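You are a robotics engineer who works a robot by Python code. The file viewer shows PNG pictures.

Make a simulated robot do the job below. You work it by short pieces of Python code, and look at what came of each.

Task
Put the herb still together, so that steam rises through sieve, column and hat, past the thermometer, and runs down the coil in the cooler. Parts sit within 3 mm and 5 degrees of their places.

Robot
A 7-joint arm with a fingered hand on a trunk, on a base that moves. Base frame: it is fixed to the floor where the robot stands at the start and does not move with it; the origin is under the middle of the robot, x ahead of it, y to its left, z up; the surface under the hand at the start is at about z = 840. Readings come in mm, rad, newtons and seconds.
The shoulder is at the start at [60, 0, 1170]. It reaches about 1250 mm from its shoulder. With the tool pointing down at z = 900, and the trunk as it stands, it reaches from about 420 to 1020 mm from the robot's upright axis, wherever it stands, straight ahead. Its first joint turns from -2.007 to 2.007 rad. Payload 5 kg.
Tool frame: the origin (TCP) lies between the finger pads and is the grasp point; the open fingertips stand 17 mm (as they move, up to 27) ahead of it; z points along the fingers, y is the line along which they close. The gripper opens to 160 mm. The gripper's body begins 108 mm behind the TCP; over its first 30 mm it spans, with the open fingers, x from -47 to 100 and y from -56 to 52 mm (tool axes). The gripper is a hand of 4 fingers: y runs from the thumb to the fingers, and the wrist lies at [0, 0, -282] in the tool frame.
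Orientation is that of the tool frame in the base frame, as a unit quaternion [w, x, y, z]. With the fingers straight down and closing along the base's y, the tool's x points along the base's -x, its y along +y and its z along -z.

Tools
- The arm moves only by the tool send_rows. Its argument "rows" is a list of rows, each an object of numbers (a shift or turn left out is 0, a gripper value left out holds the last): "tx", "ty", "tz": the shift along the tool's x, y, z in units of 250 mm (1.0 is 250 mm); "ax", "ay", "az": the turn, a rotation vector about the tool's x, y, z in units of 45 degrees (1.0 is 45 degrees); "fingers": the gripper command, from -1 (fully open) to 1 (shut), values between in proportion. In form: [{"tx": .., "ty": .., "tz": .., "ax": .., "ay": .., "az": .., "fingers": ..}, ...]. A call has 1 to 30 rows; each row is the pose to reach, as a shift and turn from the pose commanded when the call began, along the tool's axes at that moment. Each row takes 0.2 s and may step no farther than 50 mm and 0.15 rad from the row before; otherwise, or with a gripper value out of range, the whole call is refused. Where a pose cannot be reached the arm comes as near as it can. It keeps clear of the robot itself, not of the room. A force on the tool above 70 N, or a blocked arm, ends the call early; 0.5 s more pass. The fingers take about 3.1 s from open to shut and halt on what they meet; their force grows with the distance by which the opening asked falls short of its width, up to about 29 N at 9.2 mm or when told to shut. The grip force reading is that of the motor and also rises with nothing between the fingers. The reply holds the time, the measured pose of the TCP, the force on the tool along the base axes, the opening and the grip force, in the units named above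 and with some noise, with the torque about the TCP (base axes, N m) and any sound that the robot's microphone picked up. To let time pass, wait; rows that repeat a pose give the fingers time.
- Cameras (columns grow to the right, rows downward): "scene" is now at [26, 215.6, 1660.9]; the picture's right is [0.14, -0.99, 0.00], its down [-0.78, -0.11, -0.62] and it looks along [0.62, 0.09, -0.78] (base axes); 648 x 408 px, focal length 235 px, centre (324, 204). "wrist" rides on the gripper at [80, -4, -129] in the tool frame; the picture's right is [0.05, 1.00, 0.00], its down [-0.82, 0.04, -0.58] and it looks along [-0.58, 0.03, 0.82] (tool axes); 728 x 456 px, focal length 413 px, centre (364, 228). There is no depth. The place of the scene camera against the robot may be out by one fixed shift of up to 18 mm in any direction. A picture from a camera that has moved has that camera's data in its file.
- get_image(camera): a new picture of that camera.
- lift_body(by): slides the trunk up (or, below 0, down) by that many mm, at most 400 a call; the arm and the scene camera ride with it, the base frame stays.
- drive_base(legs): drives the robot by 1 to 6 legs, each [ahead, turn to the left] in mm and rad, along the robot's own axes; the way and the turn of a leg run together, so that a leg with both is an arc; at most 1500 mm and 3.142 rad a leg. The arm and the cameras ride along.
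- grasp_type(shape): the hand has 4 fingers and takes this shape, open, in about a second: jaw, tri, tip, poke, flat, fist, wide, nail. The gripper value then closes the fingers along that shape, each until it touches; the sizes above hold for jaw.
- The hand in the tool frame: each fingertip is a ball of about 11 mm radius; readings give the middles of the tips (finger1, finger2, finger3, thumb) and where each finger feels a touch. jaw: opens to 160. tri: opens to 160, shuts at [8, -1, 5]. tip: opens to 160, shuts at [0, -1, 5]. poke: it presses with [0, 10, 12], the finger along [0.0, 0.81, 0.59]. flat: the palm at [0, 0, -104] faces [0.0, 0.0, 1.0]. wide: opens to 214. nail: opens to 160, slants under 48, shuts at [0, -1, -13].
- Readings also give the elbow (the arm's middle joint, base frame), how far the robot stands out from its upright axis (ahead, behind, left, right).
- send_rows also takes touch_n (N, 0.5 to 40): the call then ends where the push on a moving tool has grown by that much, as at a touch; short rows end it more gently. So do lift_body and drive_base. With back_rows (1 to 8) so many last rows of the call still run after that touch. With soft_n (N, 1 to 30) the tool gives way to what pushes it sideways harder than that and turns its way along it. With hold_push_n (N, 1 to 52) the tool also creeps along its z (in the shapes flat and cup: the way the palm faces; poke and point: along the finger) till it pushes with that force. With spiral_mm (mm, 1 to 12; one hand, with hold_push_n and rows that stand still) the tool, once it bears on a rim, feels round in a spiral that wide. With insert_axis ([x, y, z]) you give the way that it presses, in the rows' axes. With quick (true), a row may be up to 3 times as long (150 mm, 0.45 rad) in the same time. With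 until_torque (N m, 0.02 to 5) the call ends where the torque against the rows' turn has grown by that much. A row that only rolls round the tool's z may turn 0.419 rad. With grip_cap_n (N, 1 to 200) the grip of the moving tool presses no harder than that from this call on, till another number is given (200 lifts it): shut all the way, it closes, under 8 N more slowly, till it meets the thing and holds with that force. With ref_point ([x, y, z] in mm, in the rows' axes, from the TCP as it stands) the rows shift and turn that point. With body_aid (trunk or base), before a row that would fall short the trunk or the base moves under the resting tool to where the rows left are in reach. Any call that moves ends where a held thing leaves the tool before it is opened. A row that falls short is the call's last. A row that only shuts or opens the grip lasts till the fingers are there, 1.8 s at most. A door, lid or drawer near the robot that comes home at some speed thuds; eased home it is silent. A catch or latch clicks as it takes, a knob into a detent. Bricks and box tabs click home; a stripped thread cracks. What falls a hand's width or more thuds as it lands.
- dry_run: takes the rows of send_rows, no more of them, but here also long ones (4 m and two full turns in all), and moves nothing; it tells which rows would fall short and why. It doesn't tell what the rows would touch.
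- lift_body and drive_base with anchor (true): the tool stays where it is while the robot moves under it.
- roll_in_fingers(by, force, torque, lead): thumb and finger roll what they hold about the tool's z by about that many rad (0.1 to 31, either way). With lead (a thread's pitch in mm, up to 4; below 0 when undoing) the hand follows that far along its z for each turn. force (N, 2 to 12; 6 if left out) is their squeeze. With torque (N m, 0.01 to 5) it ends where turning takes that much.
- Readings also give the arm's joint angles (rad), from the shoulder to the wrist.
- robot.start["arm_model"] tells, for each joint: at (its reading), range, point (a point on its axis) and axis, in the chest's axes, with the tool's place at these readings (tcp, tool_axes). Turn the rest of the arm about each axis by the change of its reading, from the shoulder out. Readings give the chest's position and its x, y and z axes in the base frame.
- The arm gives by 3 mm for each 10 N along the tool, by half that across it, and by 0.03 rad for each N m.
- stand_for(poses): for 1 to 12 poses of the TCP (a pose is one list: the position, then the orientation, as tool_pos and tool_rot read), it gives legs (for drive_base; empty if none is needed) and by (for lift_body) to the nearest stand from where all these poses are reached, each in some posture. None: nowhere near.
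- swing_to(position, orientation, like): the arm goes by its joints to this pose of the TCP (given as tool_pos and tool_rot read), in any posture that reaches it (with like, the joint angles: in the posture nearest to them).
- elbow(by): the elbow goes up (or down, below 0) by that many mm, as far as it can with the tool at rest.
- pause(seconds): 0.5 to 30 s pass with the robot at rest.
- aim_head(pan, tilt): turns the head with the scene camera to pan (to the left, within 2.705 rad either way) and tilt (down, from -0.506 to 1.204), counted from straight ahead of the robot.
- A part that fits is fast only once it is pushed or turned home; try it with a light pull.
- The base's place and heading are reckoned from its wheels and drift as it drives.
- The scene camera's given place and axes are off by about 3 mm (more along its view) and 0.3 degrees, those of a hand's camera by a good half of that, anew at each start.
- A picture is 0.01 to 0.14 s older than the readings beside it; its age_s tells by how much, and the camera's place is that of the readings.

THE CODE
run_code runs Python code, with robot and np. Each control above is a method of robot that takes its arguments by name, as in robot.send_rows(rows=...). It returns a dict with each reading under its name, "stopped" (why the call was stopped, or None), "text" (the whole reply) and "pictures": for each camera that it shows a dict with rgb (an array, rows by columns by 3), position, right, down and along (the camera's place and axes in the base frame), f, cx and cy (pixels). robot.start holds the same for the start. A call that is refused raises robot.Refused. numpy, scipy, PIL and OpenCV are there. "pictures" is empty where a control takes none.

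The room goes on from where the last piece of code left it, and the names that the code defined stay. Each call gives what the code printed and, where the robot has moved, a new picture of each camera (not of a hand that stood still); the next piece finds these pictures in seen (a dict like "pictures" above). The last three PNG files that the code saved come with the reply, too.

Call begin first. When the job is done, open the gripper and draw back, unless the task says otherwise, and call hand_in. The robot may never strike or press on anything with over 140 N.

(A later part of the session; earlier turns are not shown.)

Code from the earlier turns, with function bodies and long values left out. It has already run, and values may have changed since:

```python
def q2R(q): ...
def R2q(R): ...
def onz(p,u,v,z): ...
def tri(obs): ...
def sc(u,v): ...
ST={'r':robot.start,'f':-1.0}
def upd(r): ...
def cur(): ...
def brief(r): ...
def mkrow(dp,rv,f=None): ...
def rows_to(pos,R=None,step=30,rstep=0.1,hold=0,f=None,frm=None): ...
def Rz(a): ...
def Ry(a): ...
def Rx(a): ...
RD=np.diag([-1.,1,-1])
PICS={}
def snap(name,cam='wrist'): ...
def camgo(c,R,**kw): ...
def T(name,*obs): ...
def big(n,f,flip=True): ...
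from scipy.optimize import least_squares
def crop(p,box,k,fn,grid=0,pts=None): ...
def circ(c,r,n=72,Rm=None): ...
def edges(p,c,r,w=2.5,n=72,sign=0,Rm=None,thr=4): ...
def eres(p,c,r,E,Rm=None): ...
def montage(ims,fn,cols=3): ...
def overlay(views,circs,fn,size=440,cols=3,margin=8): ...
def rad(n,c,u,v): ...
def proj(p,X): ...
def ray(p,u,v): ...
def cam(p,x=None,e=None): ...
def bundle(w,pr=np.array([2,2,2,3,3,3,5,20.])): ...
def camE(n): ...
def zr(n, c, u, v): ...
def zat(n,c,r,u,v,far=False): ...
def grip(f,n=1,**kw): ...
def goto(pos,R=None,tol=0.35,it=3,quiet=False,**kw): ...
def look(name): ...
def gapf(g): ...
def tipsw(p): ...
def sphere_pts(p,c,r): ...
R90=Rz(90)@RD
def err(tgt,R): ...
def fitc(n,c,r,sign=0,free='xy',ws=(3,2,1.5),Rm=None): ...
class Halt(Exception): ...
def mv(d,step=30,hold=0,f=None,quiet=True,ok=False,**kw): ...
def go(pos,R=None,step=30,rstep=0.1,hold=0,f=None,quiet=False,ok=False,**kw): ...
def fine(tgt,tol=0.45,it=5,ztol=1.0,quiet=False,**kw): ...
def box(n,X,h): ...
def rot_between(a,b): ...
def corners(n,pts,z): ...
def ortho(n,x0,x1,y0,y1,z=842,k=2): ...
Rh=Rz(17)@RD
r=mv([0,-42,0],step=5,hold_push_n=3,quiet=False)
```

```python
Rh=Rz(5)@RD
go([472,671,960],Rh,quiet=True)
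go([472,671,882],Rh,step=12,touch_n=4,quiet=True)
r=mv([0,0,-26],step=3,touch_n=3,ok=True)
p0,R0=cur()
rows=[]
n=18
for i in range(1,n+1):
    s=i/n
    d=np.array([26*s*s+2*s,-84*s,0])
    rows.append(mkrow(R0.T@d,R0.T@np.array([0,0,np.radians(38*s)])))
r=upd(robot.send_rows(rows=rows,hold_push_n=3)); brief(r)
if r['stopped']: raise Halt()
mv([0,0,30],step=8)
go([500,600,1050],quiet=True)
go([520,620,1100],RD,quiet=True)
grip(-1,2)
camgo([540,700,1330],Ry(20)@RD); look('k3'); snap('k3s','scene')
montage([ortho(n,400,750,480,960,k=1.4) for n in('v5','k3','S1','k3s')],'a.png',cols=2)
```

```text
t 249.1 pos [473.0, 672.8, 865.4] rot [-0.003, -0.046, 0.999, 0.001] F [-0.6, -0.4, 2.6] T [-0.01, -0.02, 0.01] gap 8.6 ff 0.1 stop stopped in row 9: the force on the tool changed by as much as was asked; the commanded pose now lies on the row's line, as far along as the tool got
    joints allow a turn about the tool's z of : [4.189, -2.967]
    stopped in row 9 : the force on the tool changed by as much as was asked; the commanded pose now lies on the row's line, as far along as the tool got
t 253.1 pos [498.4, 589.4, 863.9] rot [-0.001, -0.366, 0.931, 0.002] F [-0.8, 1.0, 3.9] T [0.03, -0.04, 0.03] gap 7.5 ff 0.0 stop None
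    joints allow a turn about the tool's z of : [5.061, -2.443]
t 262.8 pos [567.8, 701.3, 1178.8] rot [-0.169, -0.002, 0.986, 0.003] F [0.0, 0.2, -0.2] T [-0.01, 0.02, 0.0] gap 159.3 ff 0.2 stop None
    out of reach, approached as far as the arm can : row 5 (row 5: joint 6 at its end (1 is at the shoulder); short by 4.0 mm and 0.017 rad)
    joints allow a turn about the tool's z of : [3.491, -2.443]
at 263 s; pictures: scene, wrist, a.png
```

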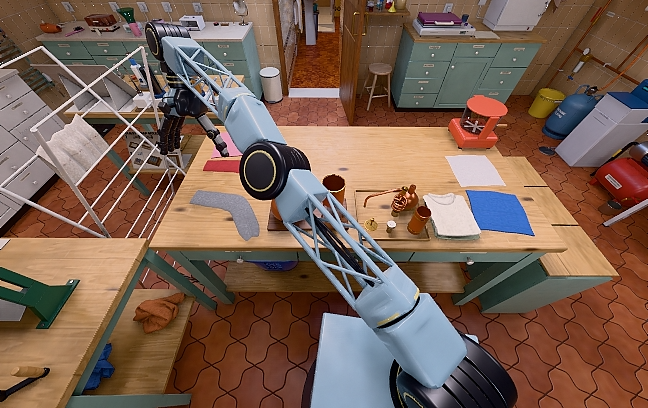

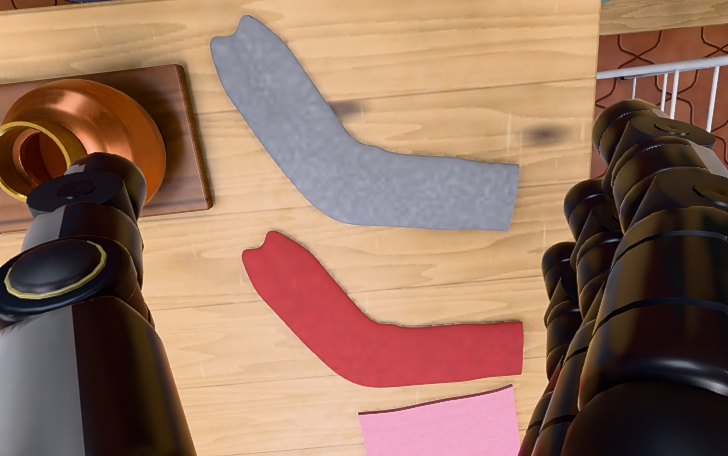

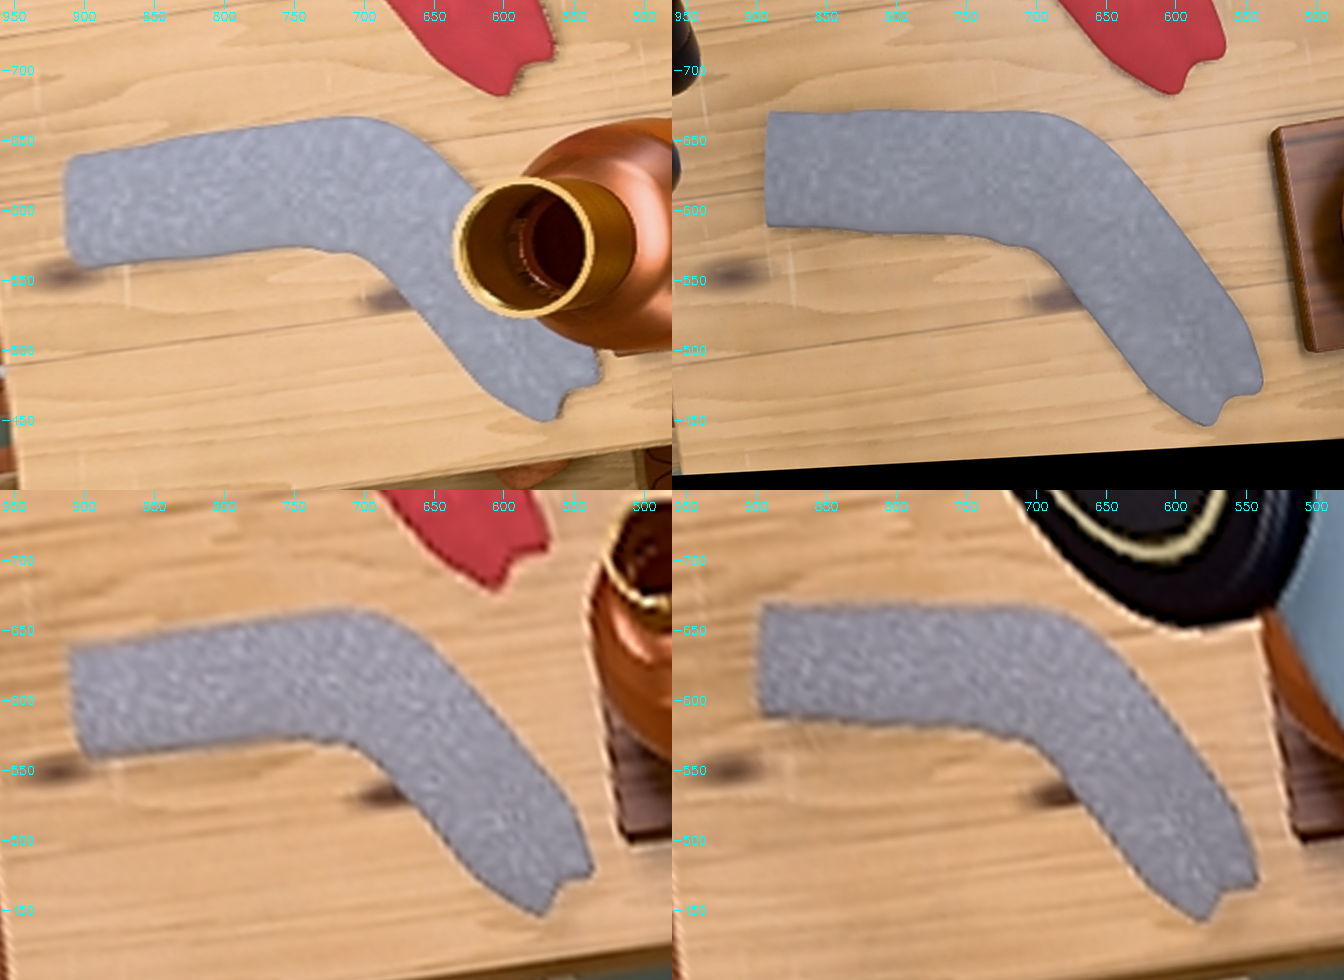

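```python
go([540,450,1150],RD,quiet=True)
camgo([450,345,1250],RD); look('w1')
go([600,330,1150],RD,quiet=True)
camgo([600,270,1270],Ry(20)@RD); look('w2')
go([620,250,1150],RD,quiet=True)
camgo([605,330,1260],R90); look('w3')
camgo([615,175,1260],R90); look('w4')
def fitm(ns,c,r,sign=0,free='xyz',ws=(4,2,1.5),Rm=None):
    v=np.r_[np.array(c[:3],float),r]; idx=['xyzr'.index(k) for k in free]; ps=[cam(n) for n in ns]
    for w in ws:
        Es=[edges(p,v[:3],v[3],w=w,sign=sign,Rm=Rm) for p in ps]
        def f(z):
            u=v.copy();u[idx]=z; return np.concatenate([eres(p,u[:3],u[3],E,Rm) for p,E in zip(ps,Es)])
        s=least_squares(f,v[idx],loss='soft_l1',f_scale=0.7); v[idx]=s.x
    return v,[len(E) for E in Es],round(float(np.median(np.abs(s.fun))),2)
for n in('b2','w1','w3','w4'): print(n,fitc(n,[590,437.2,988.7],33.08,sign=-1,ws=(4,2,1.5)))
print(fitm(['b2','w1','w3','w4'],[590,437.2,988.7],33.08,sign=-1))
for n in('w2','w4'): print(n,fitc(n,[614.3,258,963.1],10.84,sign=-1,ws=(5,3,1.5)))
print(fitm(['w2','w4'],[614.3,258,963.1],10.84,sign=-1))
```

```text
t 267.5 pos [532.7, 350.7, 1123.2] rot [0.0, 0.001, 1.0, -0.002] F [0.6, 0.0, -1.0] T [-0.02, 0.02, 0.02] gap 159.3 ff 0.1 stop None
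    mean force : [-0.27, -0.48, -0.29]
    joints allow a turn about the tool's z of : [3.84, -2.967]
t 270.2 pos [632.6, 273.5, 1121.9] rot [-0.171, -0.003, 0.985, 0.0] F [-0.4, -0.3, -0.9] T [-0.02, 0.02, -0.02] gap 159.3 ff 0.1 stop None
    mean force : [0.08, 0.03, 0.78]
    joints allow a turn about the tool's z of : [4.363, -2.793]
t 276.2 pos [602.8, 410.4, 1129.9] rot [0.0, 0.707, -0.707, 0.001] F [-0.5, -0.1, 0.1] T [0.01, 0.0, -0.01] gap 159.3 ff 0.0 stop None
    mean force : [0.09, 0.23, -0.26]
    joints allow a turn about the tool's z of : [5.585, -1.396]
t 278.8 pos [610.3, 254.6, 1131.3] rot [0.0, -0.707, 0.708, -0.001] F [-0.2, 0.1, -0.4] T [-0.05, 0.06, 0.01] gap 159.3 ff 0.1 stop None
    mean force : [-0.4, -0.31, 0.25]
    joints allow a turn about the tool's z of : [5.76, -1.222]
b2 (array([590.04, 437.23, 988.7 ,  33.08]), 55, 0.13)
w1 (array([590.58, 436.96, 988.7 ,  33.08]), 54, 0.07)
w3 (array([589.75, 437.91, 988.7 ,  33.08]), 41, 0.18)
w4 (array([590.04, 439.69, 988.7 ,  33.08]), 66, 0.24)
(array([590.01, 437.02, 990.79,  33.08]), [54, 52, 43, 66], 0.48)
w2 (array([618.39, 260.15, 963.1 ,  10.84]), 72, 0.13)
w4 (array([619.37, 259.77, 963.1 ,  10.84]), 66, 0.1)
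(array([618.45, 259.97, 958.97,  10.84]), [64, 29], 0.19)
at 279 s; pictures: scene, wrist
```

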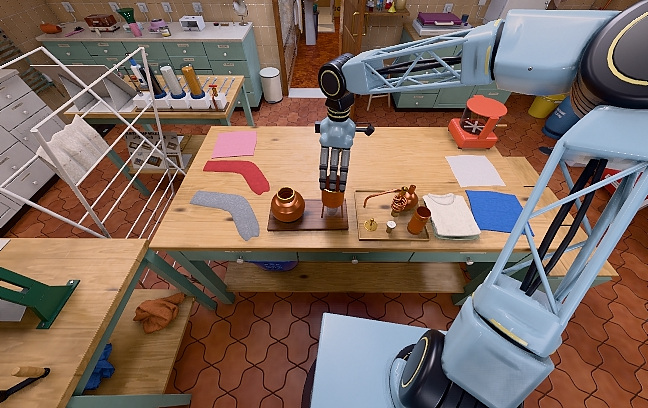

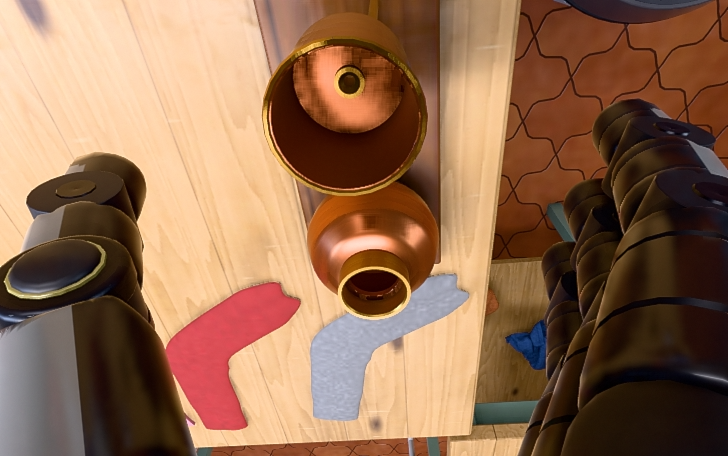

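```python
pot=np.array([590.1,437.3,988.7]); hole=np.array([618.7,260,963.1])
go([590,110,1130],R90,quiet=True)
upd(robot.grasp_type(shape='tip')); grip(gapf(36),2,grip_cap_n=6)
go([585.7,96,1000],R90,quiet=True,touch_n=6); look('s10')
v=fitc('s10',[586,94.5,846],27.2,free='xy',ws=(5,3,1.5)); print(v)
S=v[0][:2]
mv(np.r_[S,915]-cur()[0],step=10,touch_n=4); look('s11')
v=fitc('s11',[*S,846],27.3,free='xy',ws=(3,2,1.5)); print(v)
S=v[0][:2]
mv(np.r_[S,888.8]-cur()[0],step=6,touch_n=3); fine(np.r_[S,888.8],ztol=0.7)
look('s12')
montage([crop(n,(280,85,440,235),3,None,grid=20) for n in('s3','s12')],'a.png',cols=3)
```

```text
(array([586.97,  94.82, 846.  ,  27.2 ]), 66, 0.24)
(array([586.08,  94.95, 846.  ,  27.3 ]), 65, 0.35)
t 300.1 pos [586.0, 94.8, 889.9] rot [0.0, 0.708, -0.706, -0.001] F [-0.3, 0.3, 0.8] T [0.02, -0.04, -0.02] gap 37.3 ff 0.2 stop None
    joints allow a turn about the tool's z of : [6.283, -1.047]
at 301 s; pictures: scene, wrist, a.png
```

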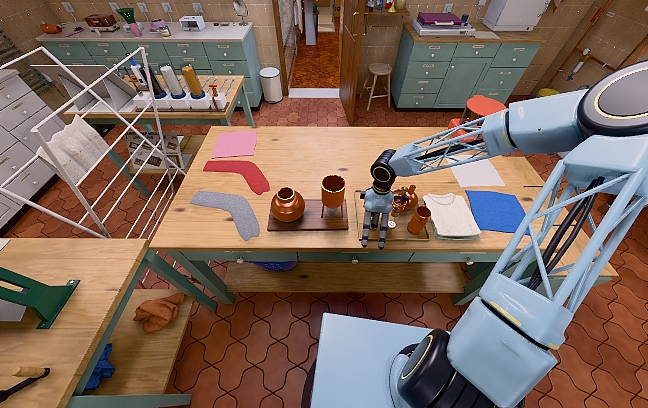

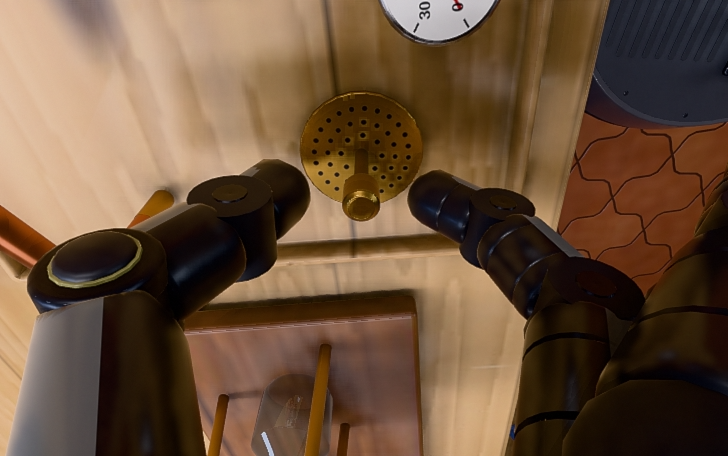

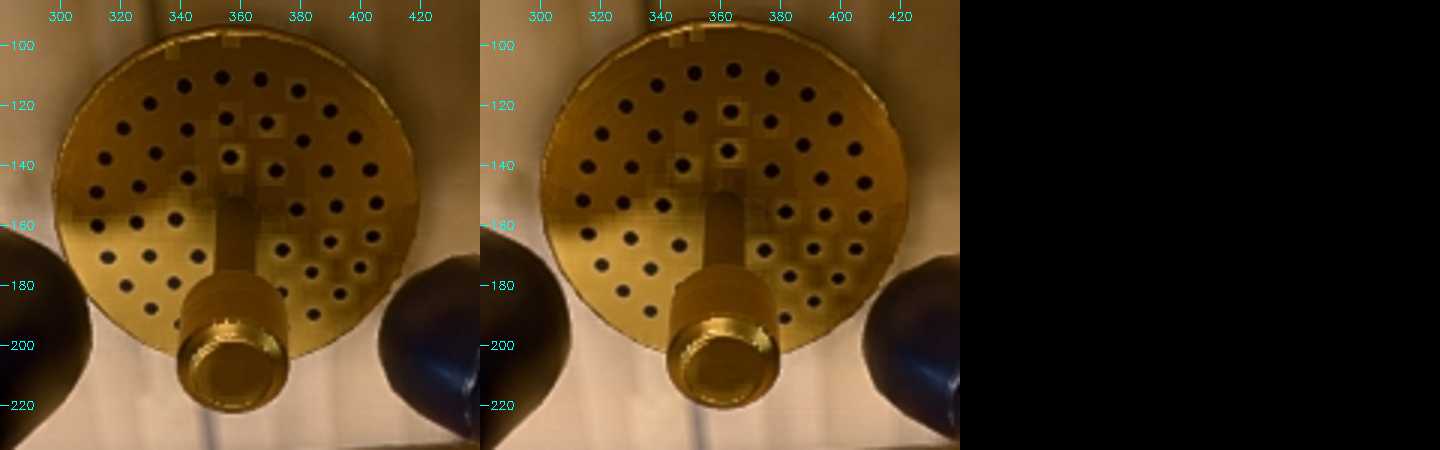

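```python
mv([0,-0.5,-0.7],hold=1)
grip(gapf(20),2)
r=grip(1,3,grip_cap_n=6); brief(r); print(r['fingertips'])
look('s13')
mv([0,0,16],step=4); look('s14')
for i in range(2):
    mv([0,20,0],step=20); mv([0,-20,0],step=20)
upd(robot.pause(seconds=5)); look('s15'); brief(ST['r'])
montage([crop(n,(280,85,440,235),3,None,grid=20) for n in('s13','s14','s15')],'a.png',cols=3)
```

```text
t 304.7 pos [586.8, 94.9, 889.2] rot [0.0, 0.708, -0.706, -0.001] F [-0.4, -0.5, 0.1] T [0.05, 0.02, 0.0] gap 10.6 ff 5.9 stop None
    mean force : [-0.13, 0.11, 0.21]
    touch : [None, [1.5, 5.8, 5.3], None, [1.6, -7.5, 4.4]]
    joints allow a turn about the tool's z of : [6.283, -1.047]
[[29.4, 103.5, 0.6], [0.1, 14.8, 6.8], [-30.4, 103.9, -0.8], [-0.1, -17.6, 4.1]]
t 315.0 pos [587.5, 96.6, 905.5] rot [-0.001, 0.708, -0.706, -0.001] F [0.0, -0.3, -0.5] T [0.03, 0.0, 0.0] gap 10.6 ff 6.7 stop None
    mean force : [0.14, 0.35, -0.93]
    touch : [None, [1.1, 5.9, 6.4], None, [1.0, -7.8, 3.5]]
at 315 s; pictures: scene, wrist, a.png
```

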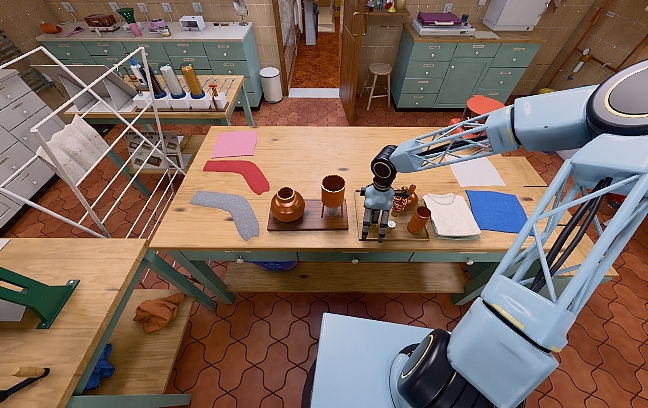

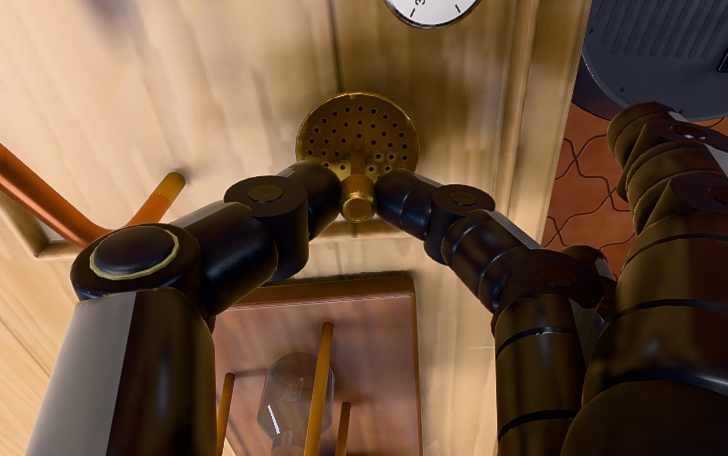

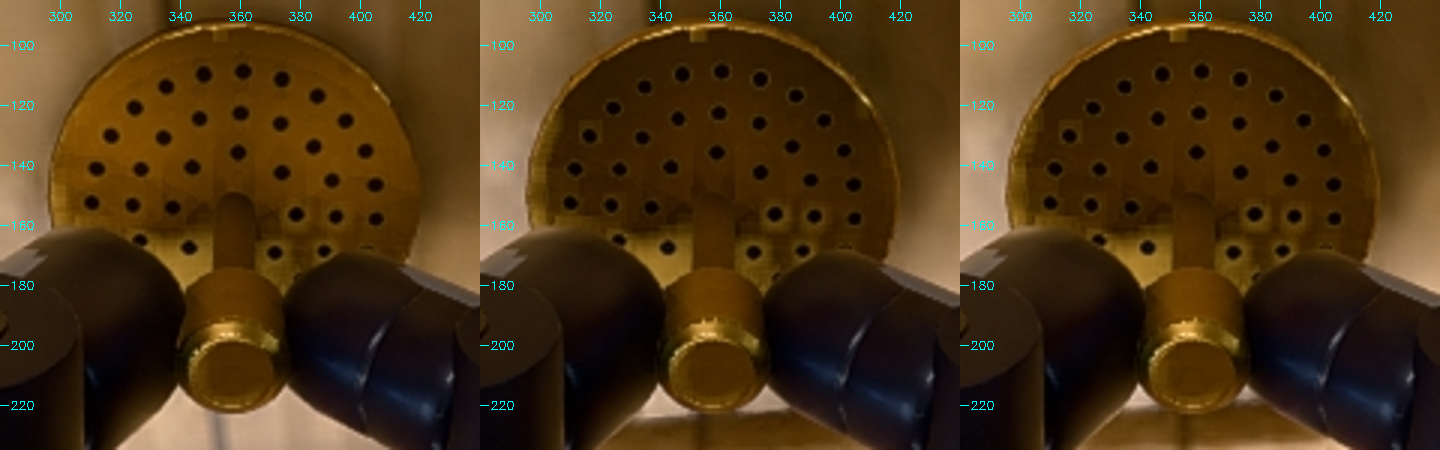

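```python
def held(lo=3):
    g=ST['r']['finger_gap']
    if g<lo: raise Halt('empty hand')
mv([0,0,1085-cur()[0][2]],step=12); held()
for w in([718,170,1085],[718,380,1085],[590,437,1085]):
    mv(np.array(w)-cur()[0],step=10); held()
look('s16'); brief(ST['r'])
t,R=cur()
d=fitc('s16',t+[0.3,-0.7,-43.2],27.3,free='xy'); print('disc',d,d[0][:3]-t,'pot',fitc('s16',pot,33.08,sign=-1,free='xy'))
t=PICS['s13']['tool'][0]; d=fitc('s13',t+[0.3,-0.7,-43.2],27.3,free='xy'); print(d[0][:3]-t)
```

```text
t 330.6 pos [589.3, 437.7, 1083.5] rot [0.0, 0.708, -0.706, -0.001] F [1.0, -0.2, -0.5] T [0.02, -0.01, -0.01] gap 10.6 ff 5.6 stop None
    mean force : [-0.08, -0.06, -0.82]
    touch : [None, [0.7, 5.4, 5.9], None, [1.2, -7.4, 4.8]]
disc (array([ 590.46,  436.9 , 1040.3 ,   27.3 ]), 41, 0.27) [  1.16  -0.8  -43.2 ] pot (array([590.49, 437.68, 988.7 ,  33.08]), 32, 0.17)
[  2.11  -1.74 -43.2 ]
at 331 s; pictures: scene, wrist
```

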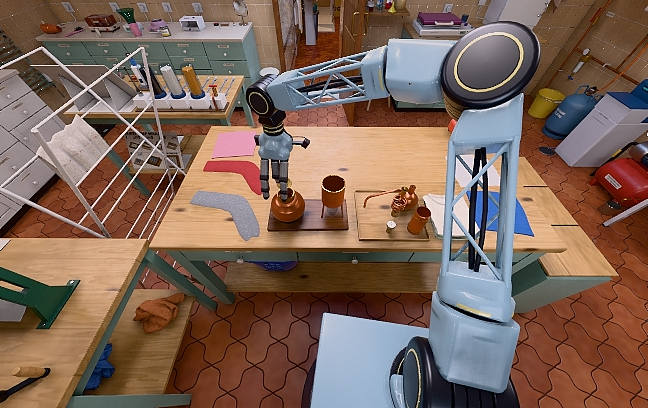

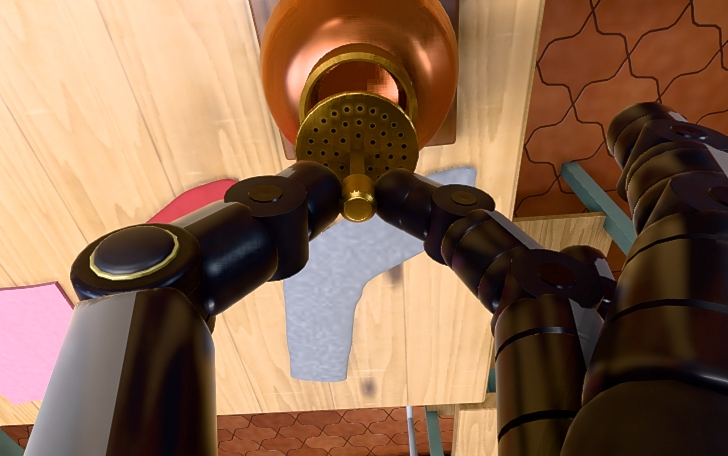

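```python
mv(np.array([589.2,438.4,1039])-cur()[0],step=8,touch_n=2.5); fine([589.2,438.4,1039])
look('s17'); held()
t,R=cur()
d=fitc('s17',t+[1.2,-0.8,-43.2],27.3,free='xy'); pp=fitc('s17',pot,33.08,sign=-1,free='xy'); print('disc',d,d[0][:3]-t,'pot',pp)
q=cam('s17')
crop('s17',(270,60,450,230),6,'a.png',grid=20,pts=np.concatenate([proj(q,circ(pp[0][:3],33.08)),proj(q,circ(d[0][:3],27.3))]))
```

```text
t 335.7 pos [588.8, 438.3, 1038.8] rot [0.0, 0.708, -0.706, -0.001] F [0.8, -0.7, -1.1] T [0.0, -0.02, -0.02] gap 10.6 ff 5.9 stop None
    touch : [None, [1.4, 5.5, 6.5], None, [0.4, -7.4, 3.5]]
    joints allow a turn about the tool's z of : [6.283, -1.396]
disc (array([590.17, 438.91, 995.7 ,  27.3 ]), 40, 0.27) [  1.37   0.61 -43.2 ] pot (array([589.73, 437.91, 988.7 ,  33.08]), 15, 0.11)
at 336 s; pictures: scene, wrist, a.png
```

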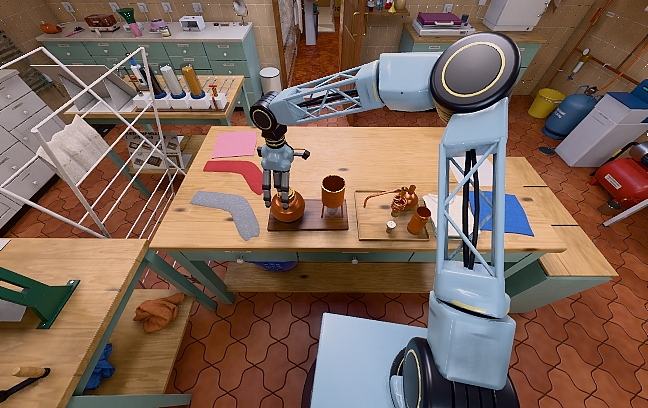

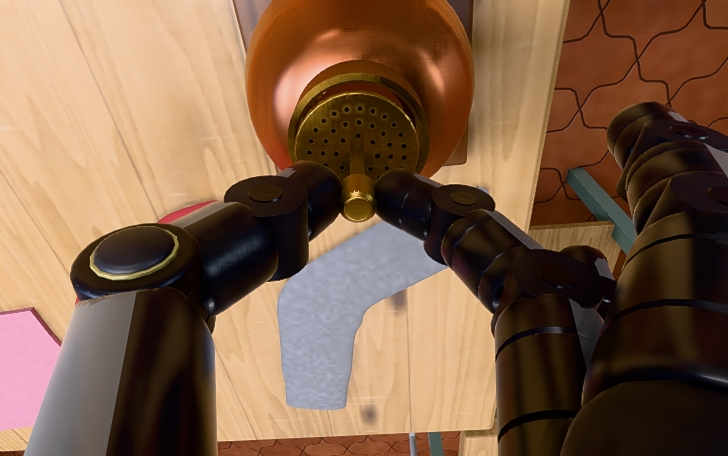

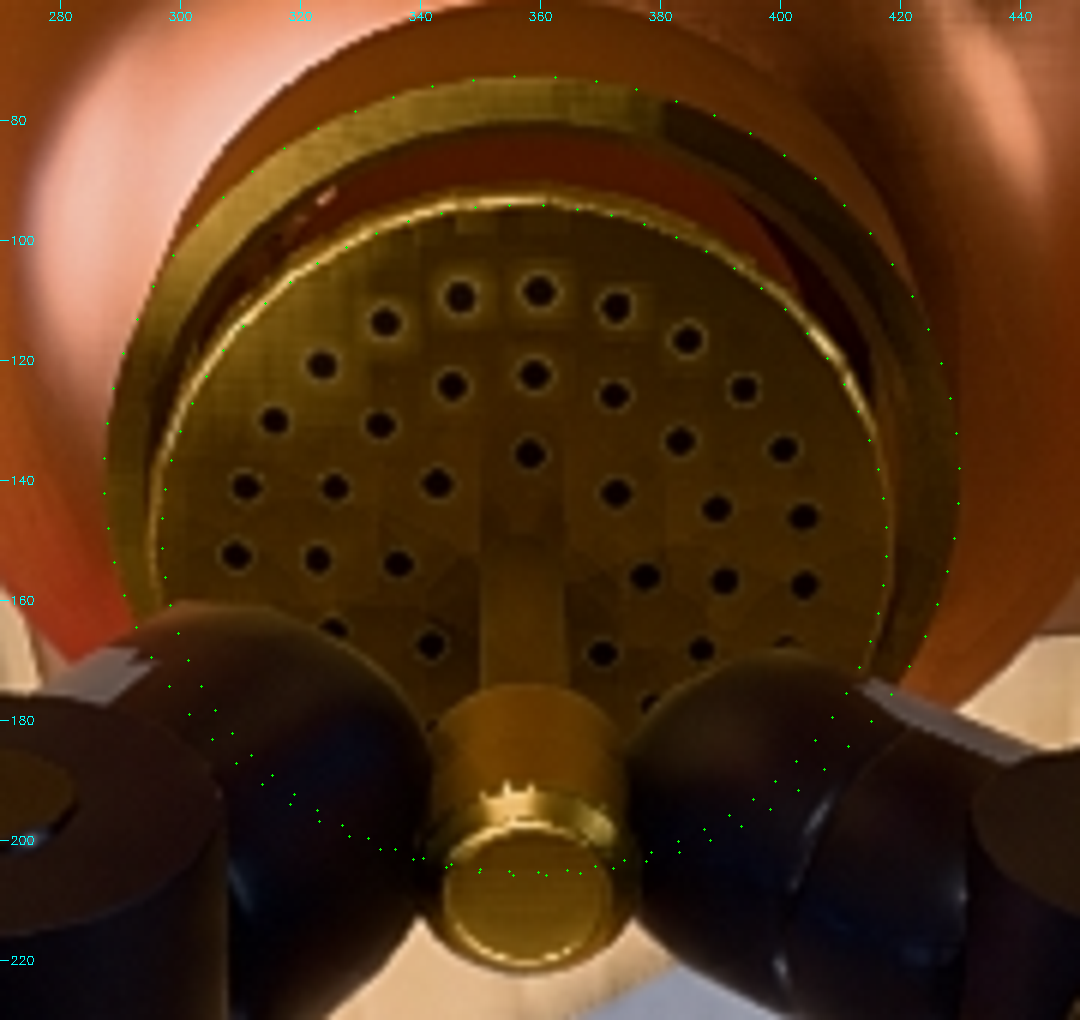

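```python
r=mv([-0.3,0,-29],step=2.5,touch_n=2,ok=True,quiet=False)
look('s18'); brief(ST['r'])
crop('s18',(270,60,450,230),6,'a.png',grid=20)
```

```text
t 337.9 pos [589.6, 438.6, 1031.0] rot [-0.001, 0.708, -0.706, -0.001] F [-0.5, -0.8, -0.8] T [0.01, -0.01, 0.0] gap 10.7 ff 6.2 stop stopped in row 6: the force on the tool changed by as much as was asked; the commanded pose now lies on the row's line, as far along as the tool got
    touch : [None, [0.9, 7.2, 5.6], None, [1.0, -7.3, 3.9]]
    joints allow a turn about the tool's z of : [6.283, -1.396]
    stopped in row 6 : the force on the tool changed by as much as was asked; the commanded pose now lies on the row's line, as far along as the tool got
t 338.4 pos [589.5, 438.6, 1031.0] rot [0.0, 0.708, -0.706, -0.001] F [0.6, 0.0, -1.1] T [-0.01, 0.0, 0.0] gap 10.7 ff 5.7 stop None
    mean force : [0.18, -0.38, -0.47]
    touch : [None, [1.3, 7.1, 6.5], None, [0.8, -7.3, 3.9]]
at 338 s; pictures: scene, wrist, a.png
```

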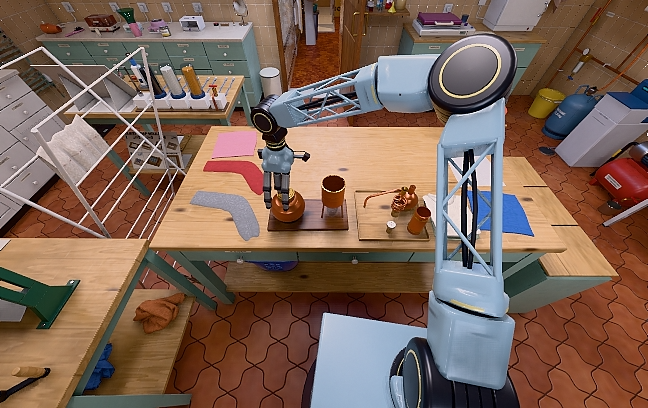

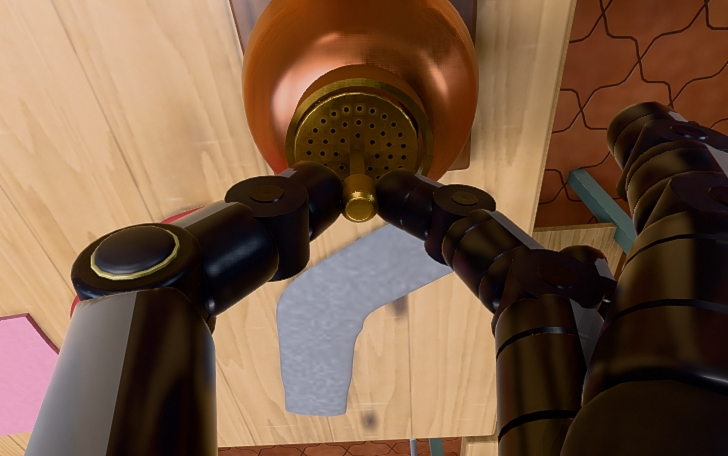

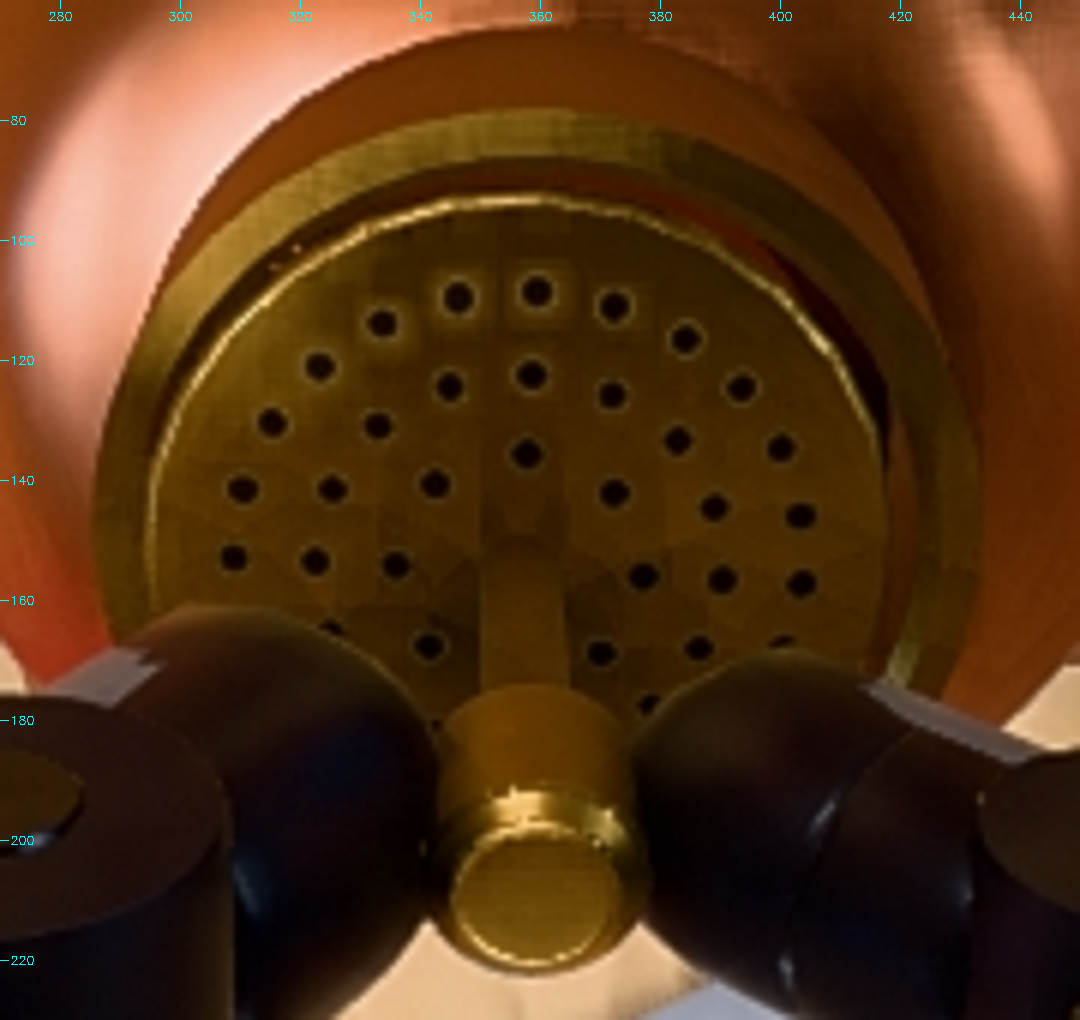

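```python
mv([-1.2,-0.9,0],hold=1,quiet=False)
r=mv([0,0,-21],step=2,touch_n=2,ok=True,quiet=False)
look('s19'); brief(ST['r'])
crop('s19',(270,60,450,230),6,'a.png',grid=20)
```

```text
t 338.9 pos [588.9, 438.6, 1030.3] rot [-0.001, 0.708, -0.706, -0.001] F [0.4, 0.0, -0.7] T [0.0, -0.01, 0.02] gap 10.7 ff 5.9 stop None
    touch : [None, [1.7, 6.9, 6.3], None, [0.2, -7.1, 3.1]]
    joints allow a turn about the tool's z of : [6.283, -1.396]
t 341.8 pos [588.4, 438.5, 1011.6] rot [0.0, 0.708, -0.706, -0.001] F [-0.7, -0.4, -0.3] T [-0.01, 0.02, 0.0] gap 10.6 ff 6.0 stop stopped in row 11: the force on the tool changed by as much as was asked; the commanded pose now lies on the row's line, as far along as the tool got
    touch : [None, [1.7, 6.3, 5.7], None, [1.7, -6.6, 4.6]]
    joints allow a turn about the tool's z of : [6.283, -1.396]
    stopped in row 11 : the force on the tool changed by as much as was asked; the commanded pose now lies on the row's line, as far along as the tool got
t 342.3 pos [588.3, 438.6, 1011.7] rot [0.0, 0.708, -0.706, -0.001] F [0.2, -0.7, -0.7] T [0.0, 0.04, -0.01] gap 10.6 ff 6.1 stop None
    mean force : [0.12, -0.14, -0.39]
    touch : [None, [1.9, 7.1, 6.3], None, [2.1, -7.8, 3.9]]
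at 342 s; pictures: scene, wrist, a.png
```

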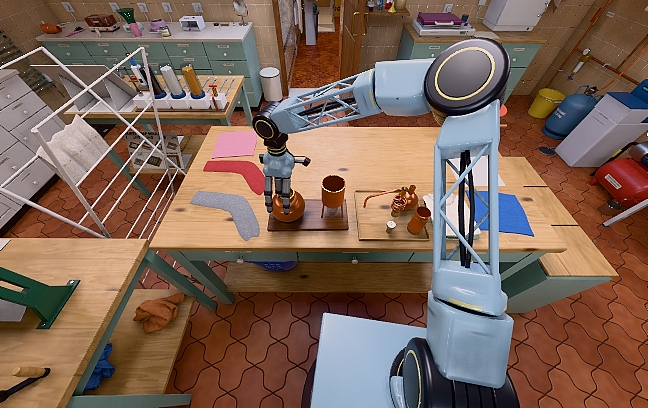

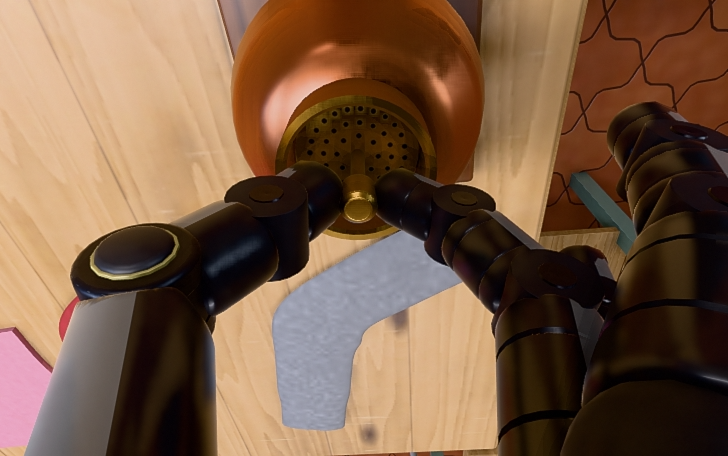

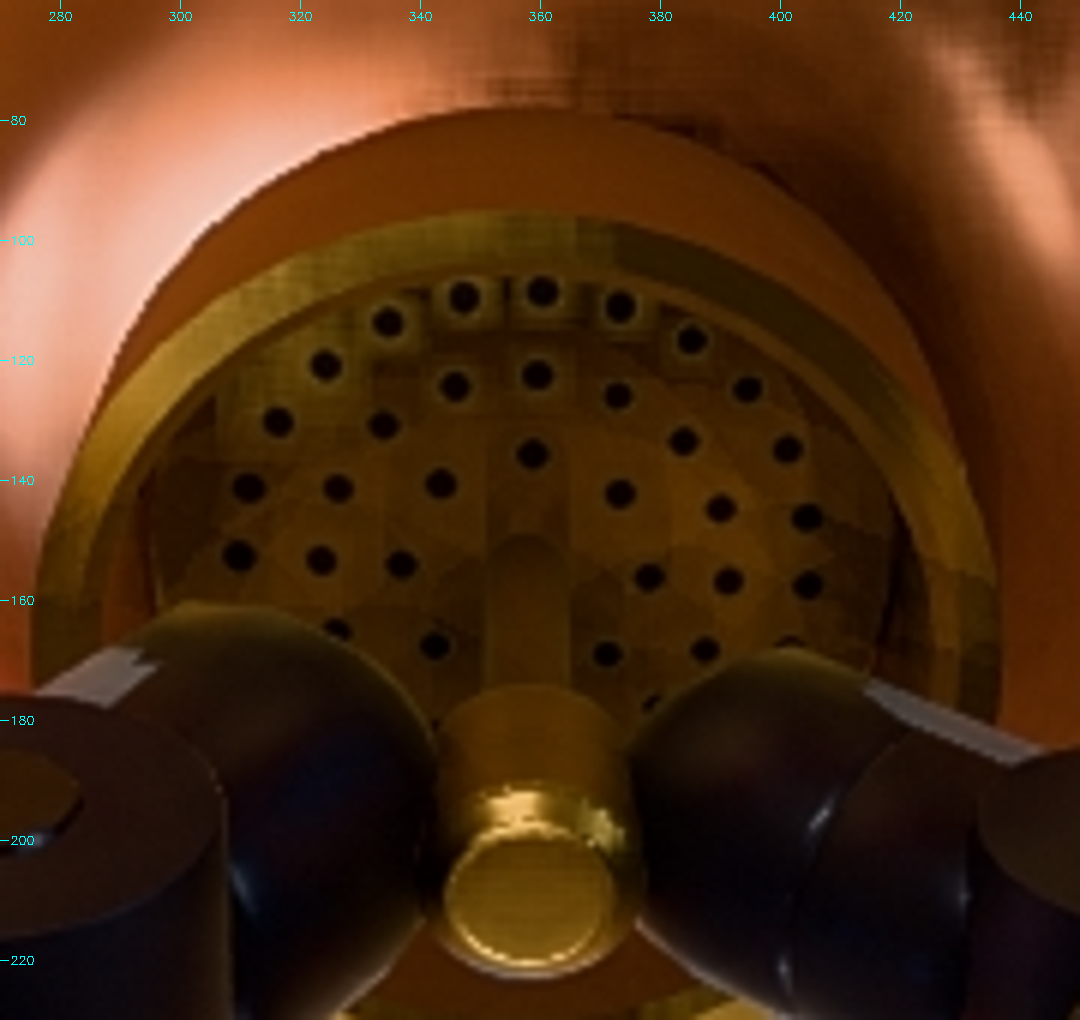

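```python
r=mv([0,0,-3],step=1,touch_n=3,ok=True,quiet=False,hold=1)
mv([0,0,0.8],hold=1,quiet=False)
grip(gapf(34),3)
mv([0,0,30],step=6,touch_n=4); mv([0,0,60],step=15)
look('s20')
mv([0,50,40],step=20); look('s21')
montage([crop('s20',(280,0,440,160),4,None,grid=20),crop('s21',(280,0,440,160),4,None,grid=20)],'a.png',cols=2)
```

```text
t 343.5 pos [588.8, 439.1, 1010.7] rot [0.0, 0.708, -0.706, -0.001] F [1.1, -1.0, 1.1] T [-0.02, 0.03, 0.0] gap 11.0 ff 5.7 stop stopped in row 3: the force on the tool changed by as much as was asked; the commanded pose now lies on the row's line, as far along as the tool got
    touch : [None, [1.0, 5.5, 5.8], None, [1.2, -8.4, 3.6]]
    joints allow a turn about the tool's z of : [6.283, -1.396]
    stopped in row 3 : the force on the tool changed by as much as was asked; the commanded pose now lies on the row's line, as far along as the tool got
t 344.0 pos [588.4, 436.3, 1010.5] rot [-0.001, 0.708, -0.706, -0.001] F [1.1, 0.4, -0.4] T [-0.01, -0.01, -0.02] gap 11.0 ff 5.6 stop None
    touch : [None, [1.6, 5.9, 5.2], None, [1.0, -7.5, 3.8]]
    joints allow a turn about the tool's z of : [6.283, -1.396]
at 351 s; pictures: scene, wrist, a.png
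```

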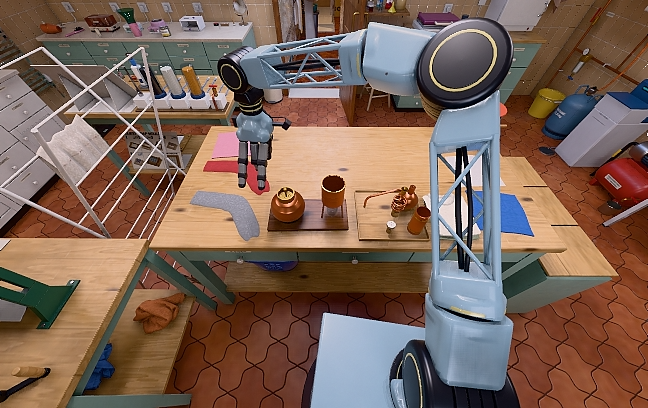

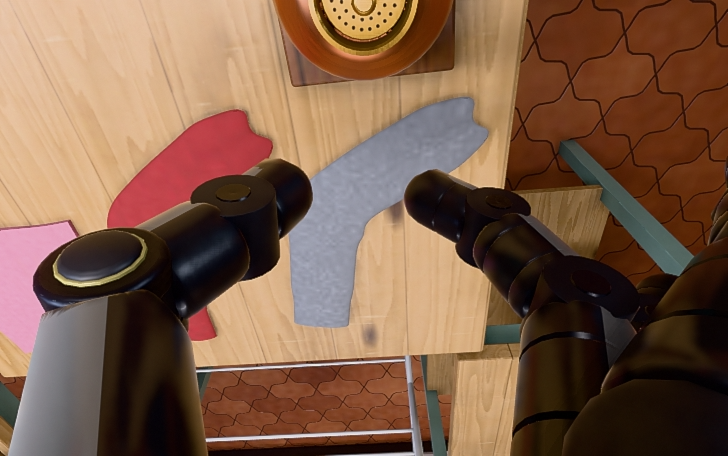

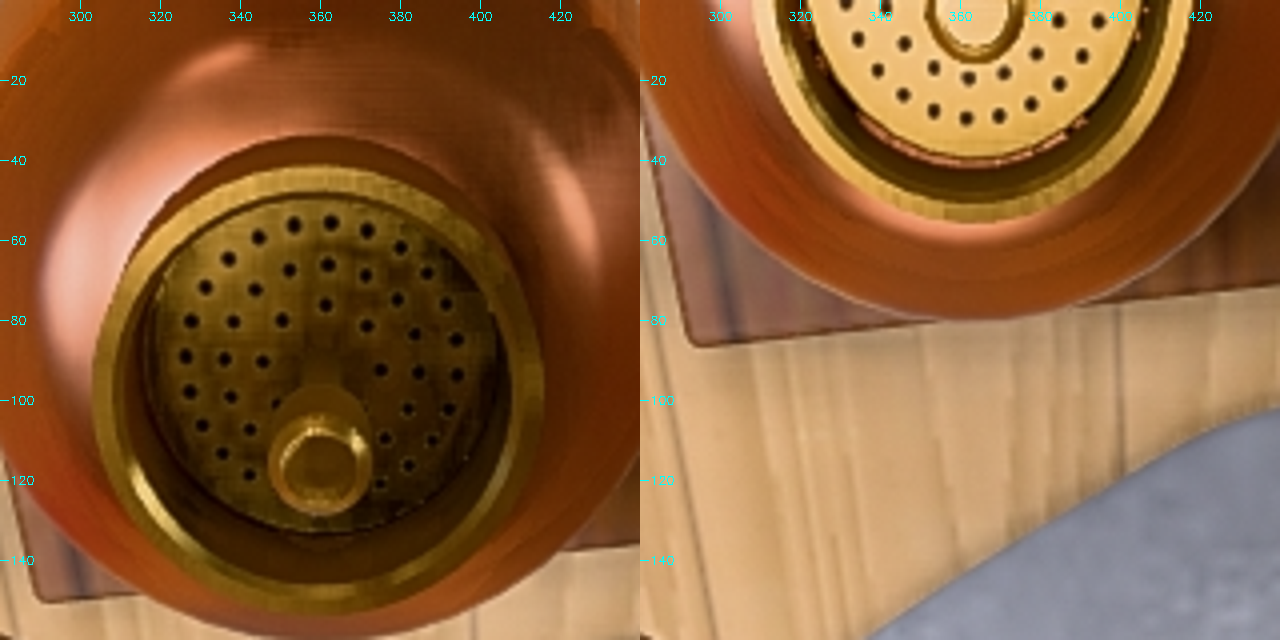

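```python
go([590,400,1160],quiet=True)
upd(robot.grasp_type(shape='jaw')); grip(gapf(84),2,grip_cap_n=16)
R85=Rz(85)@RD
go([594.4,-81.2,1150],R85,quiet=True)
go([594.4,-81.2,1030],R85,step=15,touch_n=5,quiet=True); look('c2')
print(fitc('c2',[594.4,-81.2,964.2],24.8,sign=1,free='xyr'))
print(fitm(['c2','t3','t2','t1'],[594.4,-81.2,964.2],24.8,sign=1,free='xyzr'))
```

```text
(array([594.2 , -82.31, 964.2 ,  24.67]), 71, 0.09)
(array([594.33, -82.03, 963.98,  24.69]), [71, 72, 59, 36], 0.49)
at 365 s; pictures: scene, wrist
```

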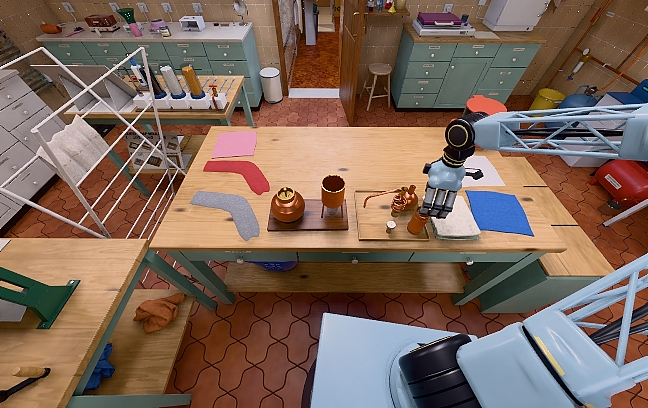

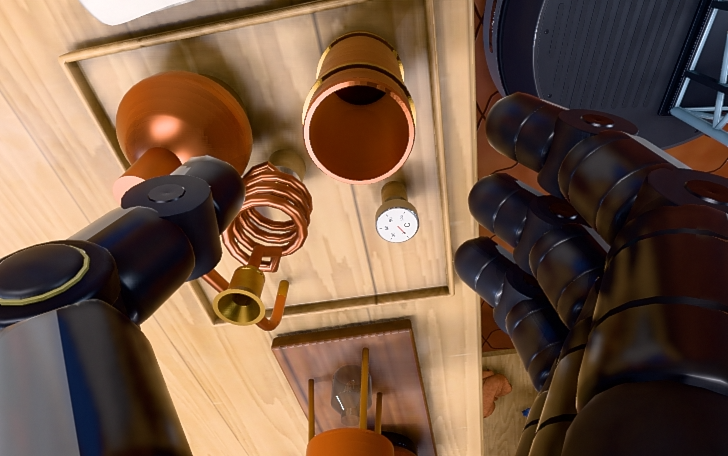

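```python
cx=np.array([594.1,-82.1])
mv(np.r_[cx,932]-cur()[0],step=8,touch_n=4); fine(np.r_[cx,932],tol=0.7)
look('c3')
grip(gapf(66),2)
r=grip(1,4,grip_cap_n=16); brief(r); print(r['fingertips'])
look('c4')
for n in('c3','c4'): print(n,fitc(n,[*cx,964],24.7,sign=1,free='xyz',ws=(5,3,1.5)),PICS[n]['tool'][0])
```

```text
t 372.0 pos [594.4, -80.8, 930.1] rot [-0.001, -0.675, 0.738, -0.001] F [0.4, 0.3, -0.6] T [-0.01, -0.01, 0.02] gap 84.9 ff 0.0 stop None
    joints allow a turn about the tool's z of : [6.283, -0.873]
t 375.9 pos [594.2, -81.0, 930.2] rot [-0.001, -0.675, 0.738, -0.001] F [-0.8, 0.3, 0.6] T [-0.02, 0.02, 0.0] gap 43.5 ff 0.1 stop None
    mean force : [-0.12, -0.18, 0.2]
    touch : [[22.5, 14.7, 7.5], None, [-23.1, 16.7, 6.0], [1.5, -27.0, 3.7]]
    joints allow a turn about the tool's z of : [6.283, -0.873]
[[30.4, 22.0, 7.6], [0.5, 38.3, 5.5], [-29.9, 22.8, 6.4], [-0.2, -39.0, 3.8]]
c3 (array([595.35, -83.04, 964.83,  24.7 ]), 42, 0.09) [594.4 -80.9 930.1]
c4 (array([595.59, -83.28, 964.51,  24.7 ]), 40, 0.09) [594.4 -80.9 929.8]
at 376 s; pictures: scene, wrist
```

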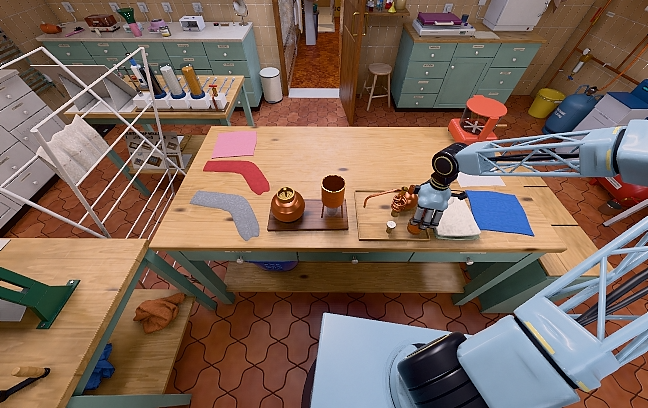

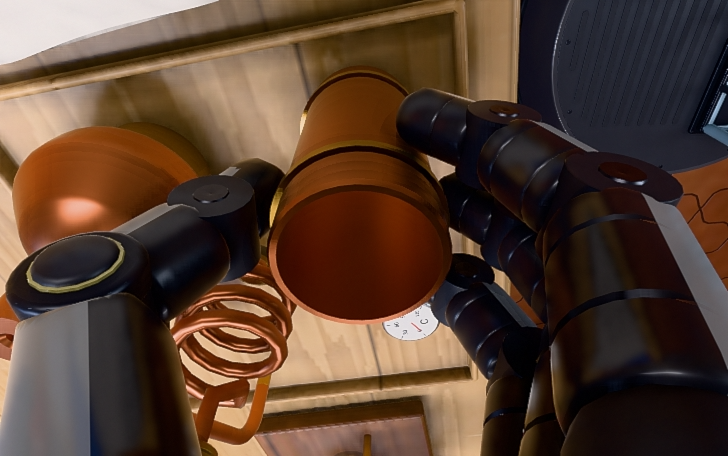

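```python
brief(ST['r'])
r=grip(1,6); brief(r); print(r['fingertips'])
look('c4'); print(fitc('c4',[*cx,964],24.7,sign=1,free='xyz',ws=(5,3,1.5)),PICS['c4']['tool'][0])
```

```text
t 376.4 pos [594.4, -80.9, 929.8] rot [-0.001, -0.675, 0.738, -0.001] F [0.0, -0.5, 0.4] T [0.02, 0.04, -0.02] gap 41.5 ff 15.9 stop None
    mean force : [-0.56, 0.02, 0.31]
    touch : [[23.8, 15.0, 6.0], [0.1, 27.6, 5.4], [-22.1, 16.8, 4.8], [0.4, -27.5, 4.0]]
t 377.8 pos [594.4, -80.9, 929.7] rot [-0.001, -0.675, 0.738, -0.001] F [-0.5, -0.6, -0.5] T [0.03, 0.03, -0.03] gap 41.0 ff 16.2 stop None
    mean force : [-0.22, 0.17, -0.13]
    touch : [[24.0, 16.3, 6.1], [-0.1, 28.3, 5.9], [-22.7, 16.2, 5.0], [0.6, -26.9, 4.4]]
    joints allow a turn about the tool's z of : [6.283, -0.873]
[[30.1, 20.3, 6.2], [0.9, 37.1, 6.2], [-30.5, 19.8, 5.3], [-0.6, -36.0, 4.4]]
(array([594.94, -83.11, 964.83,  24.7 ]), 40, 0.07) [594.4 -80.9 929.7]
at 378 s; pictures: scene, wrist
```

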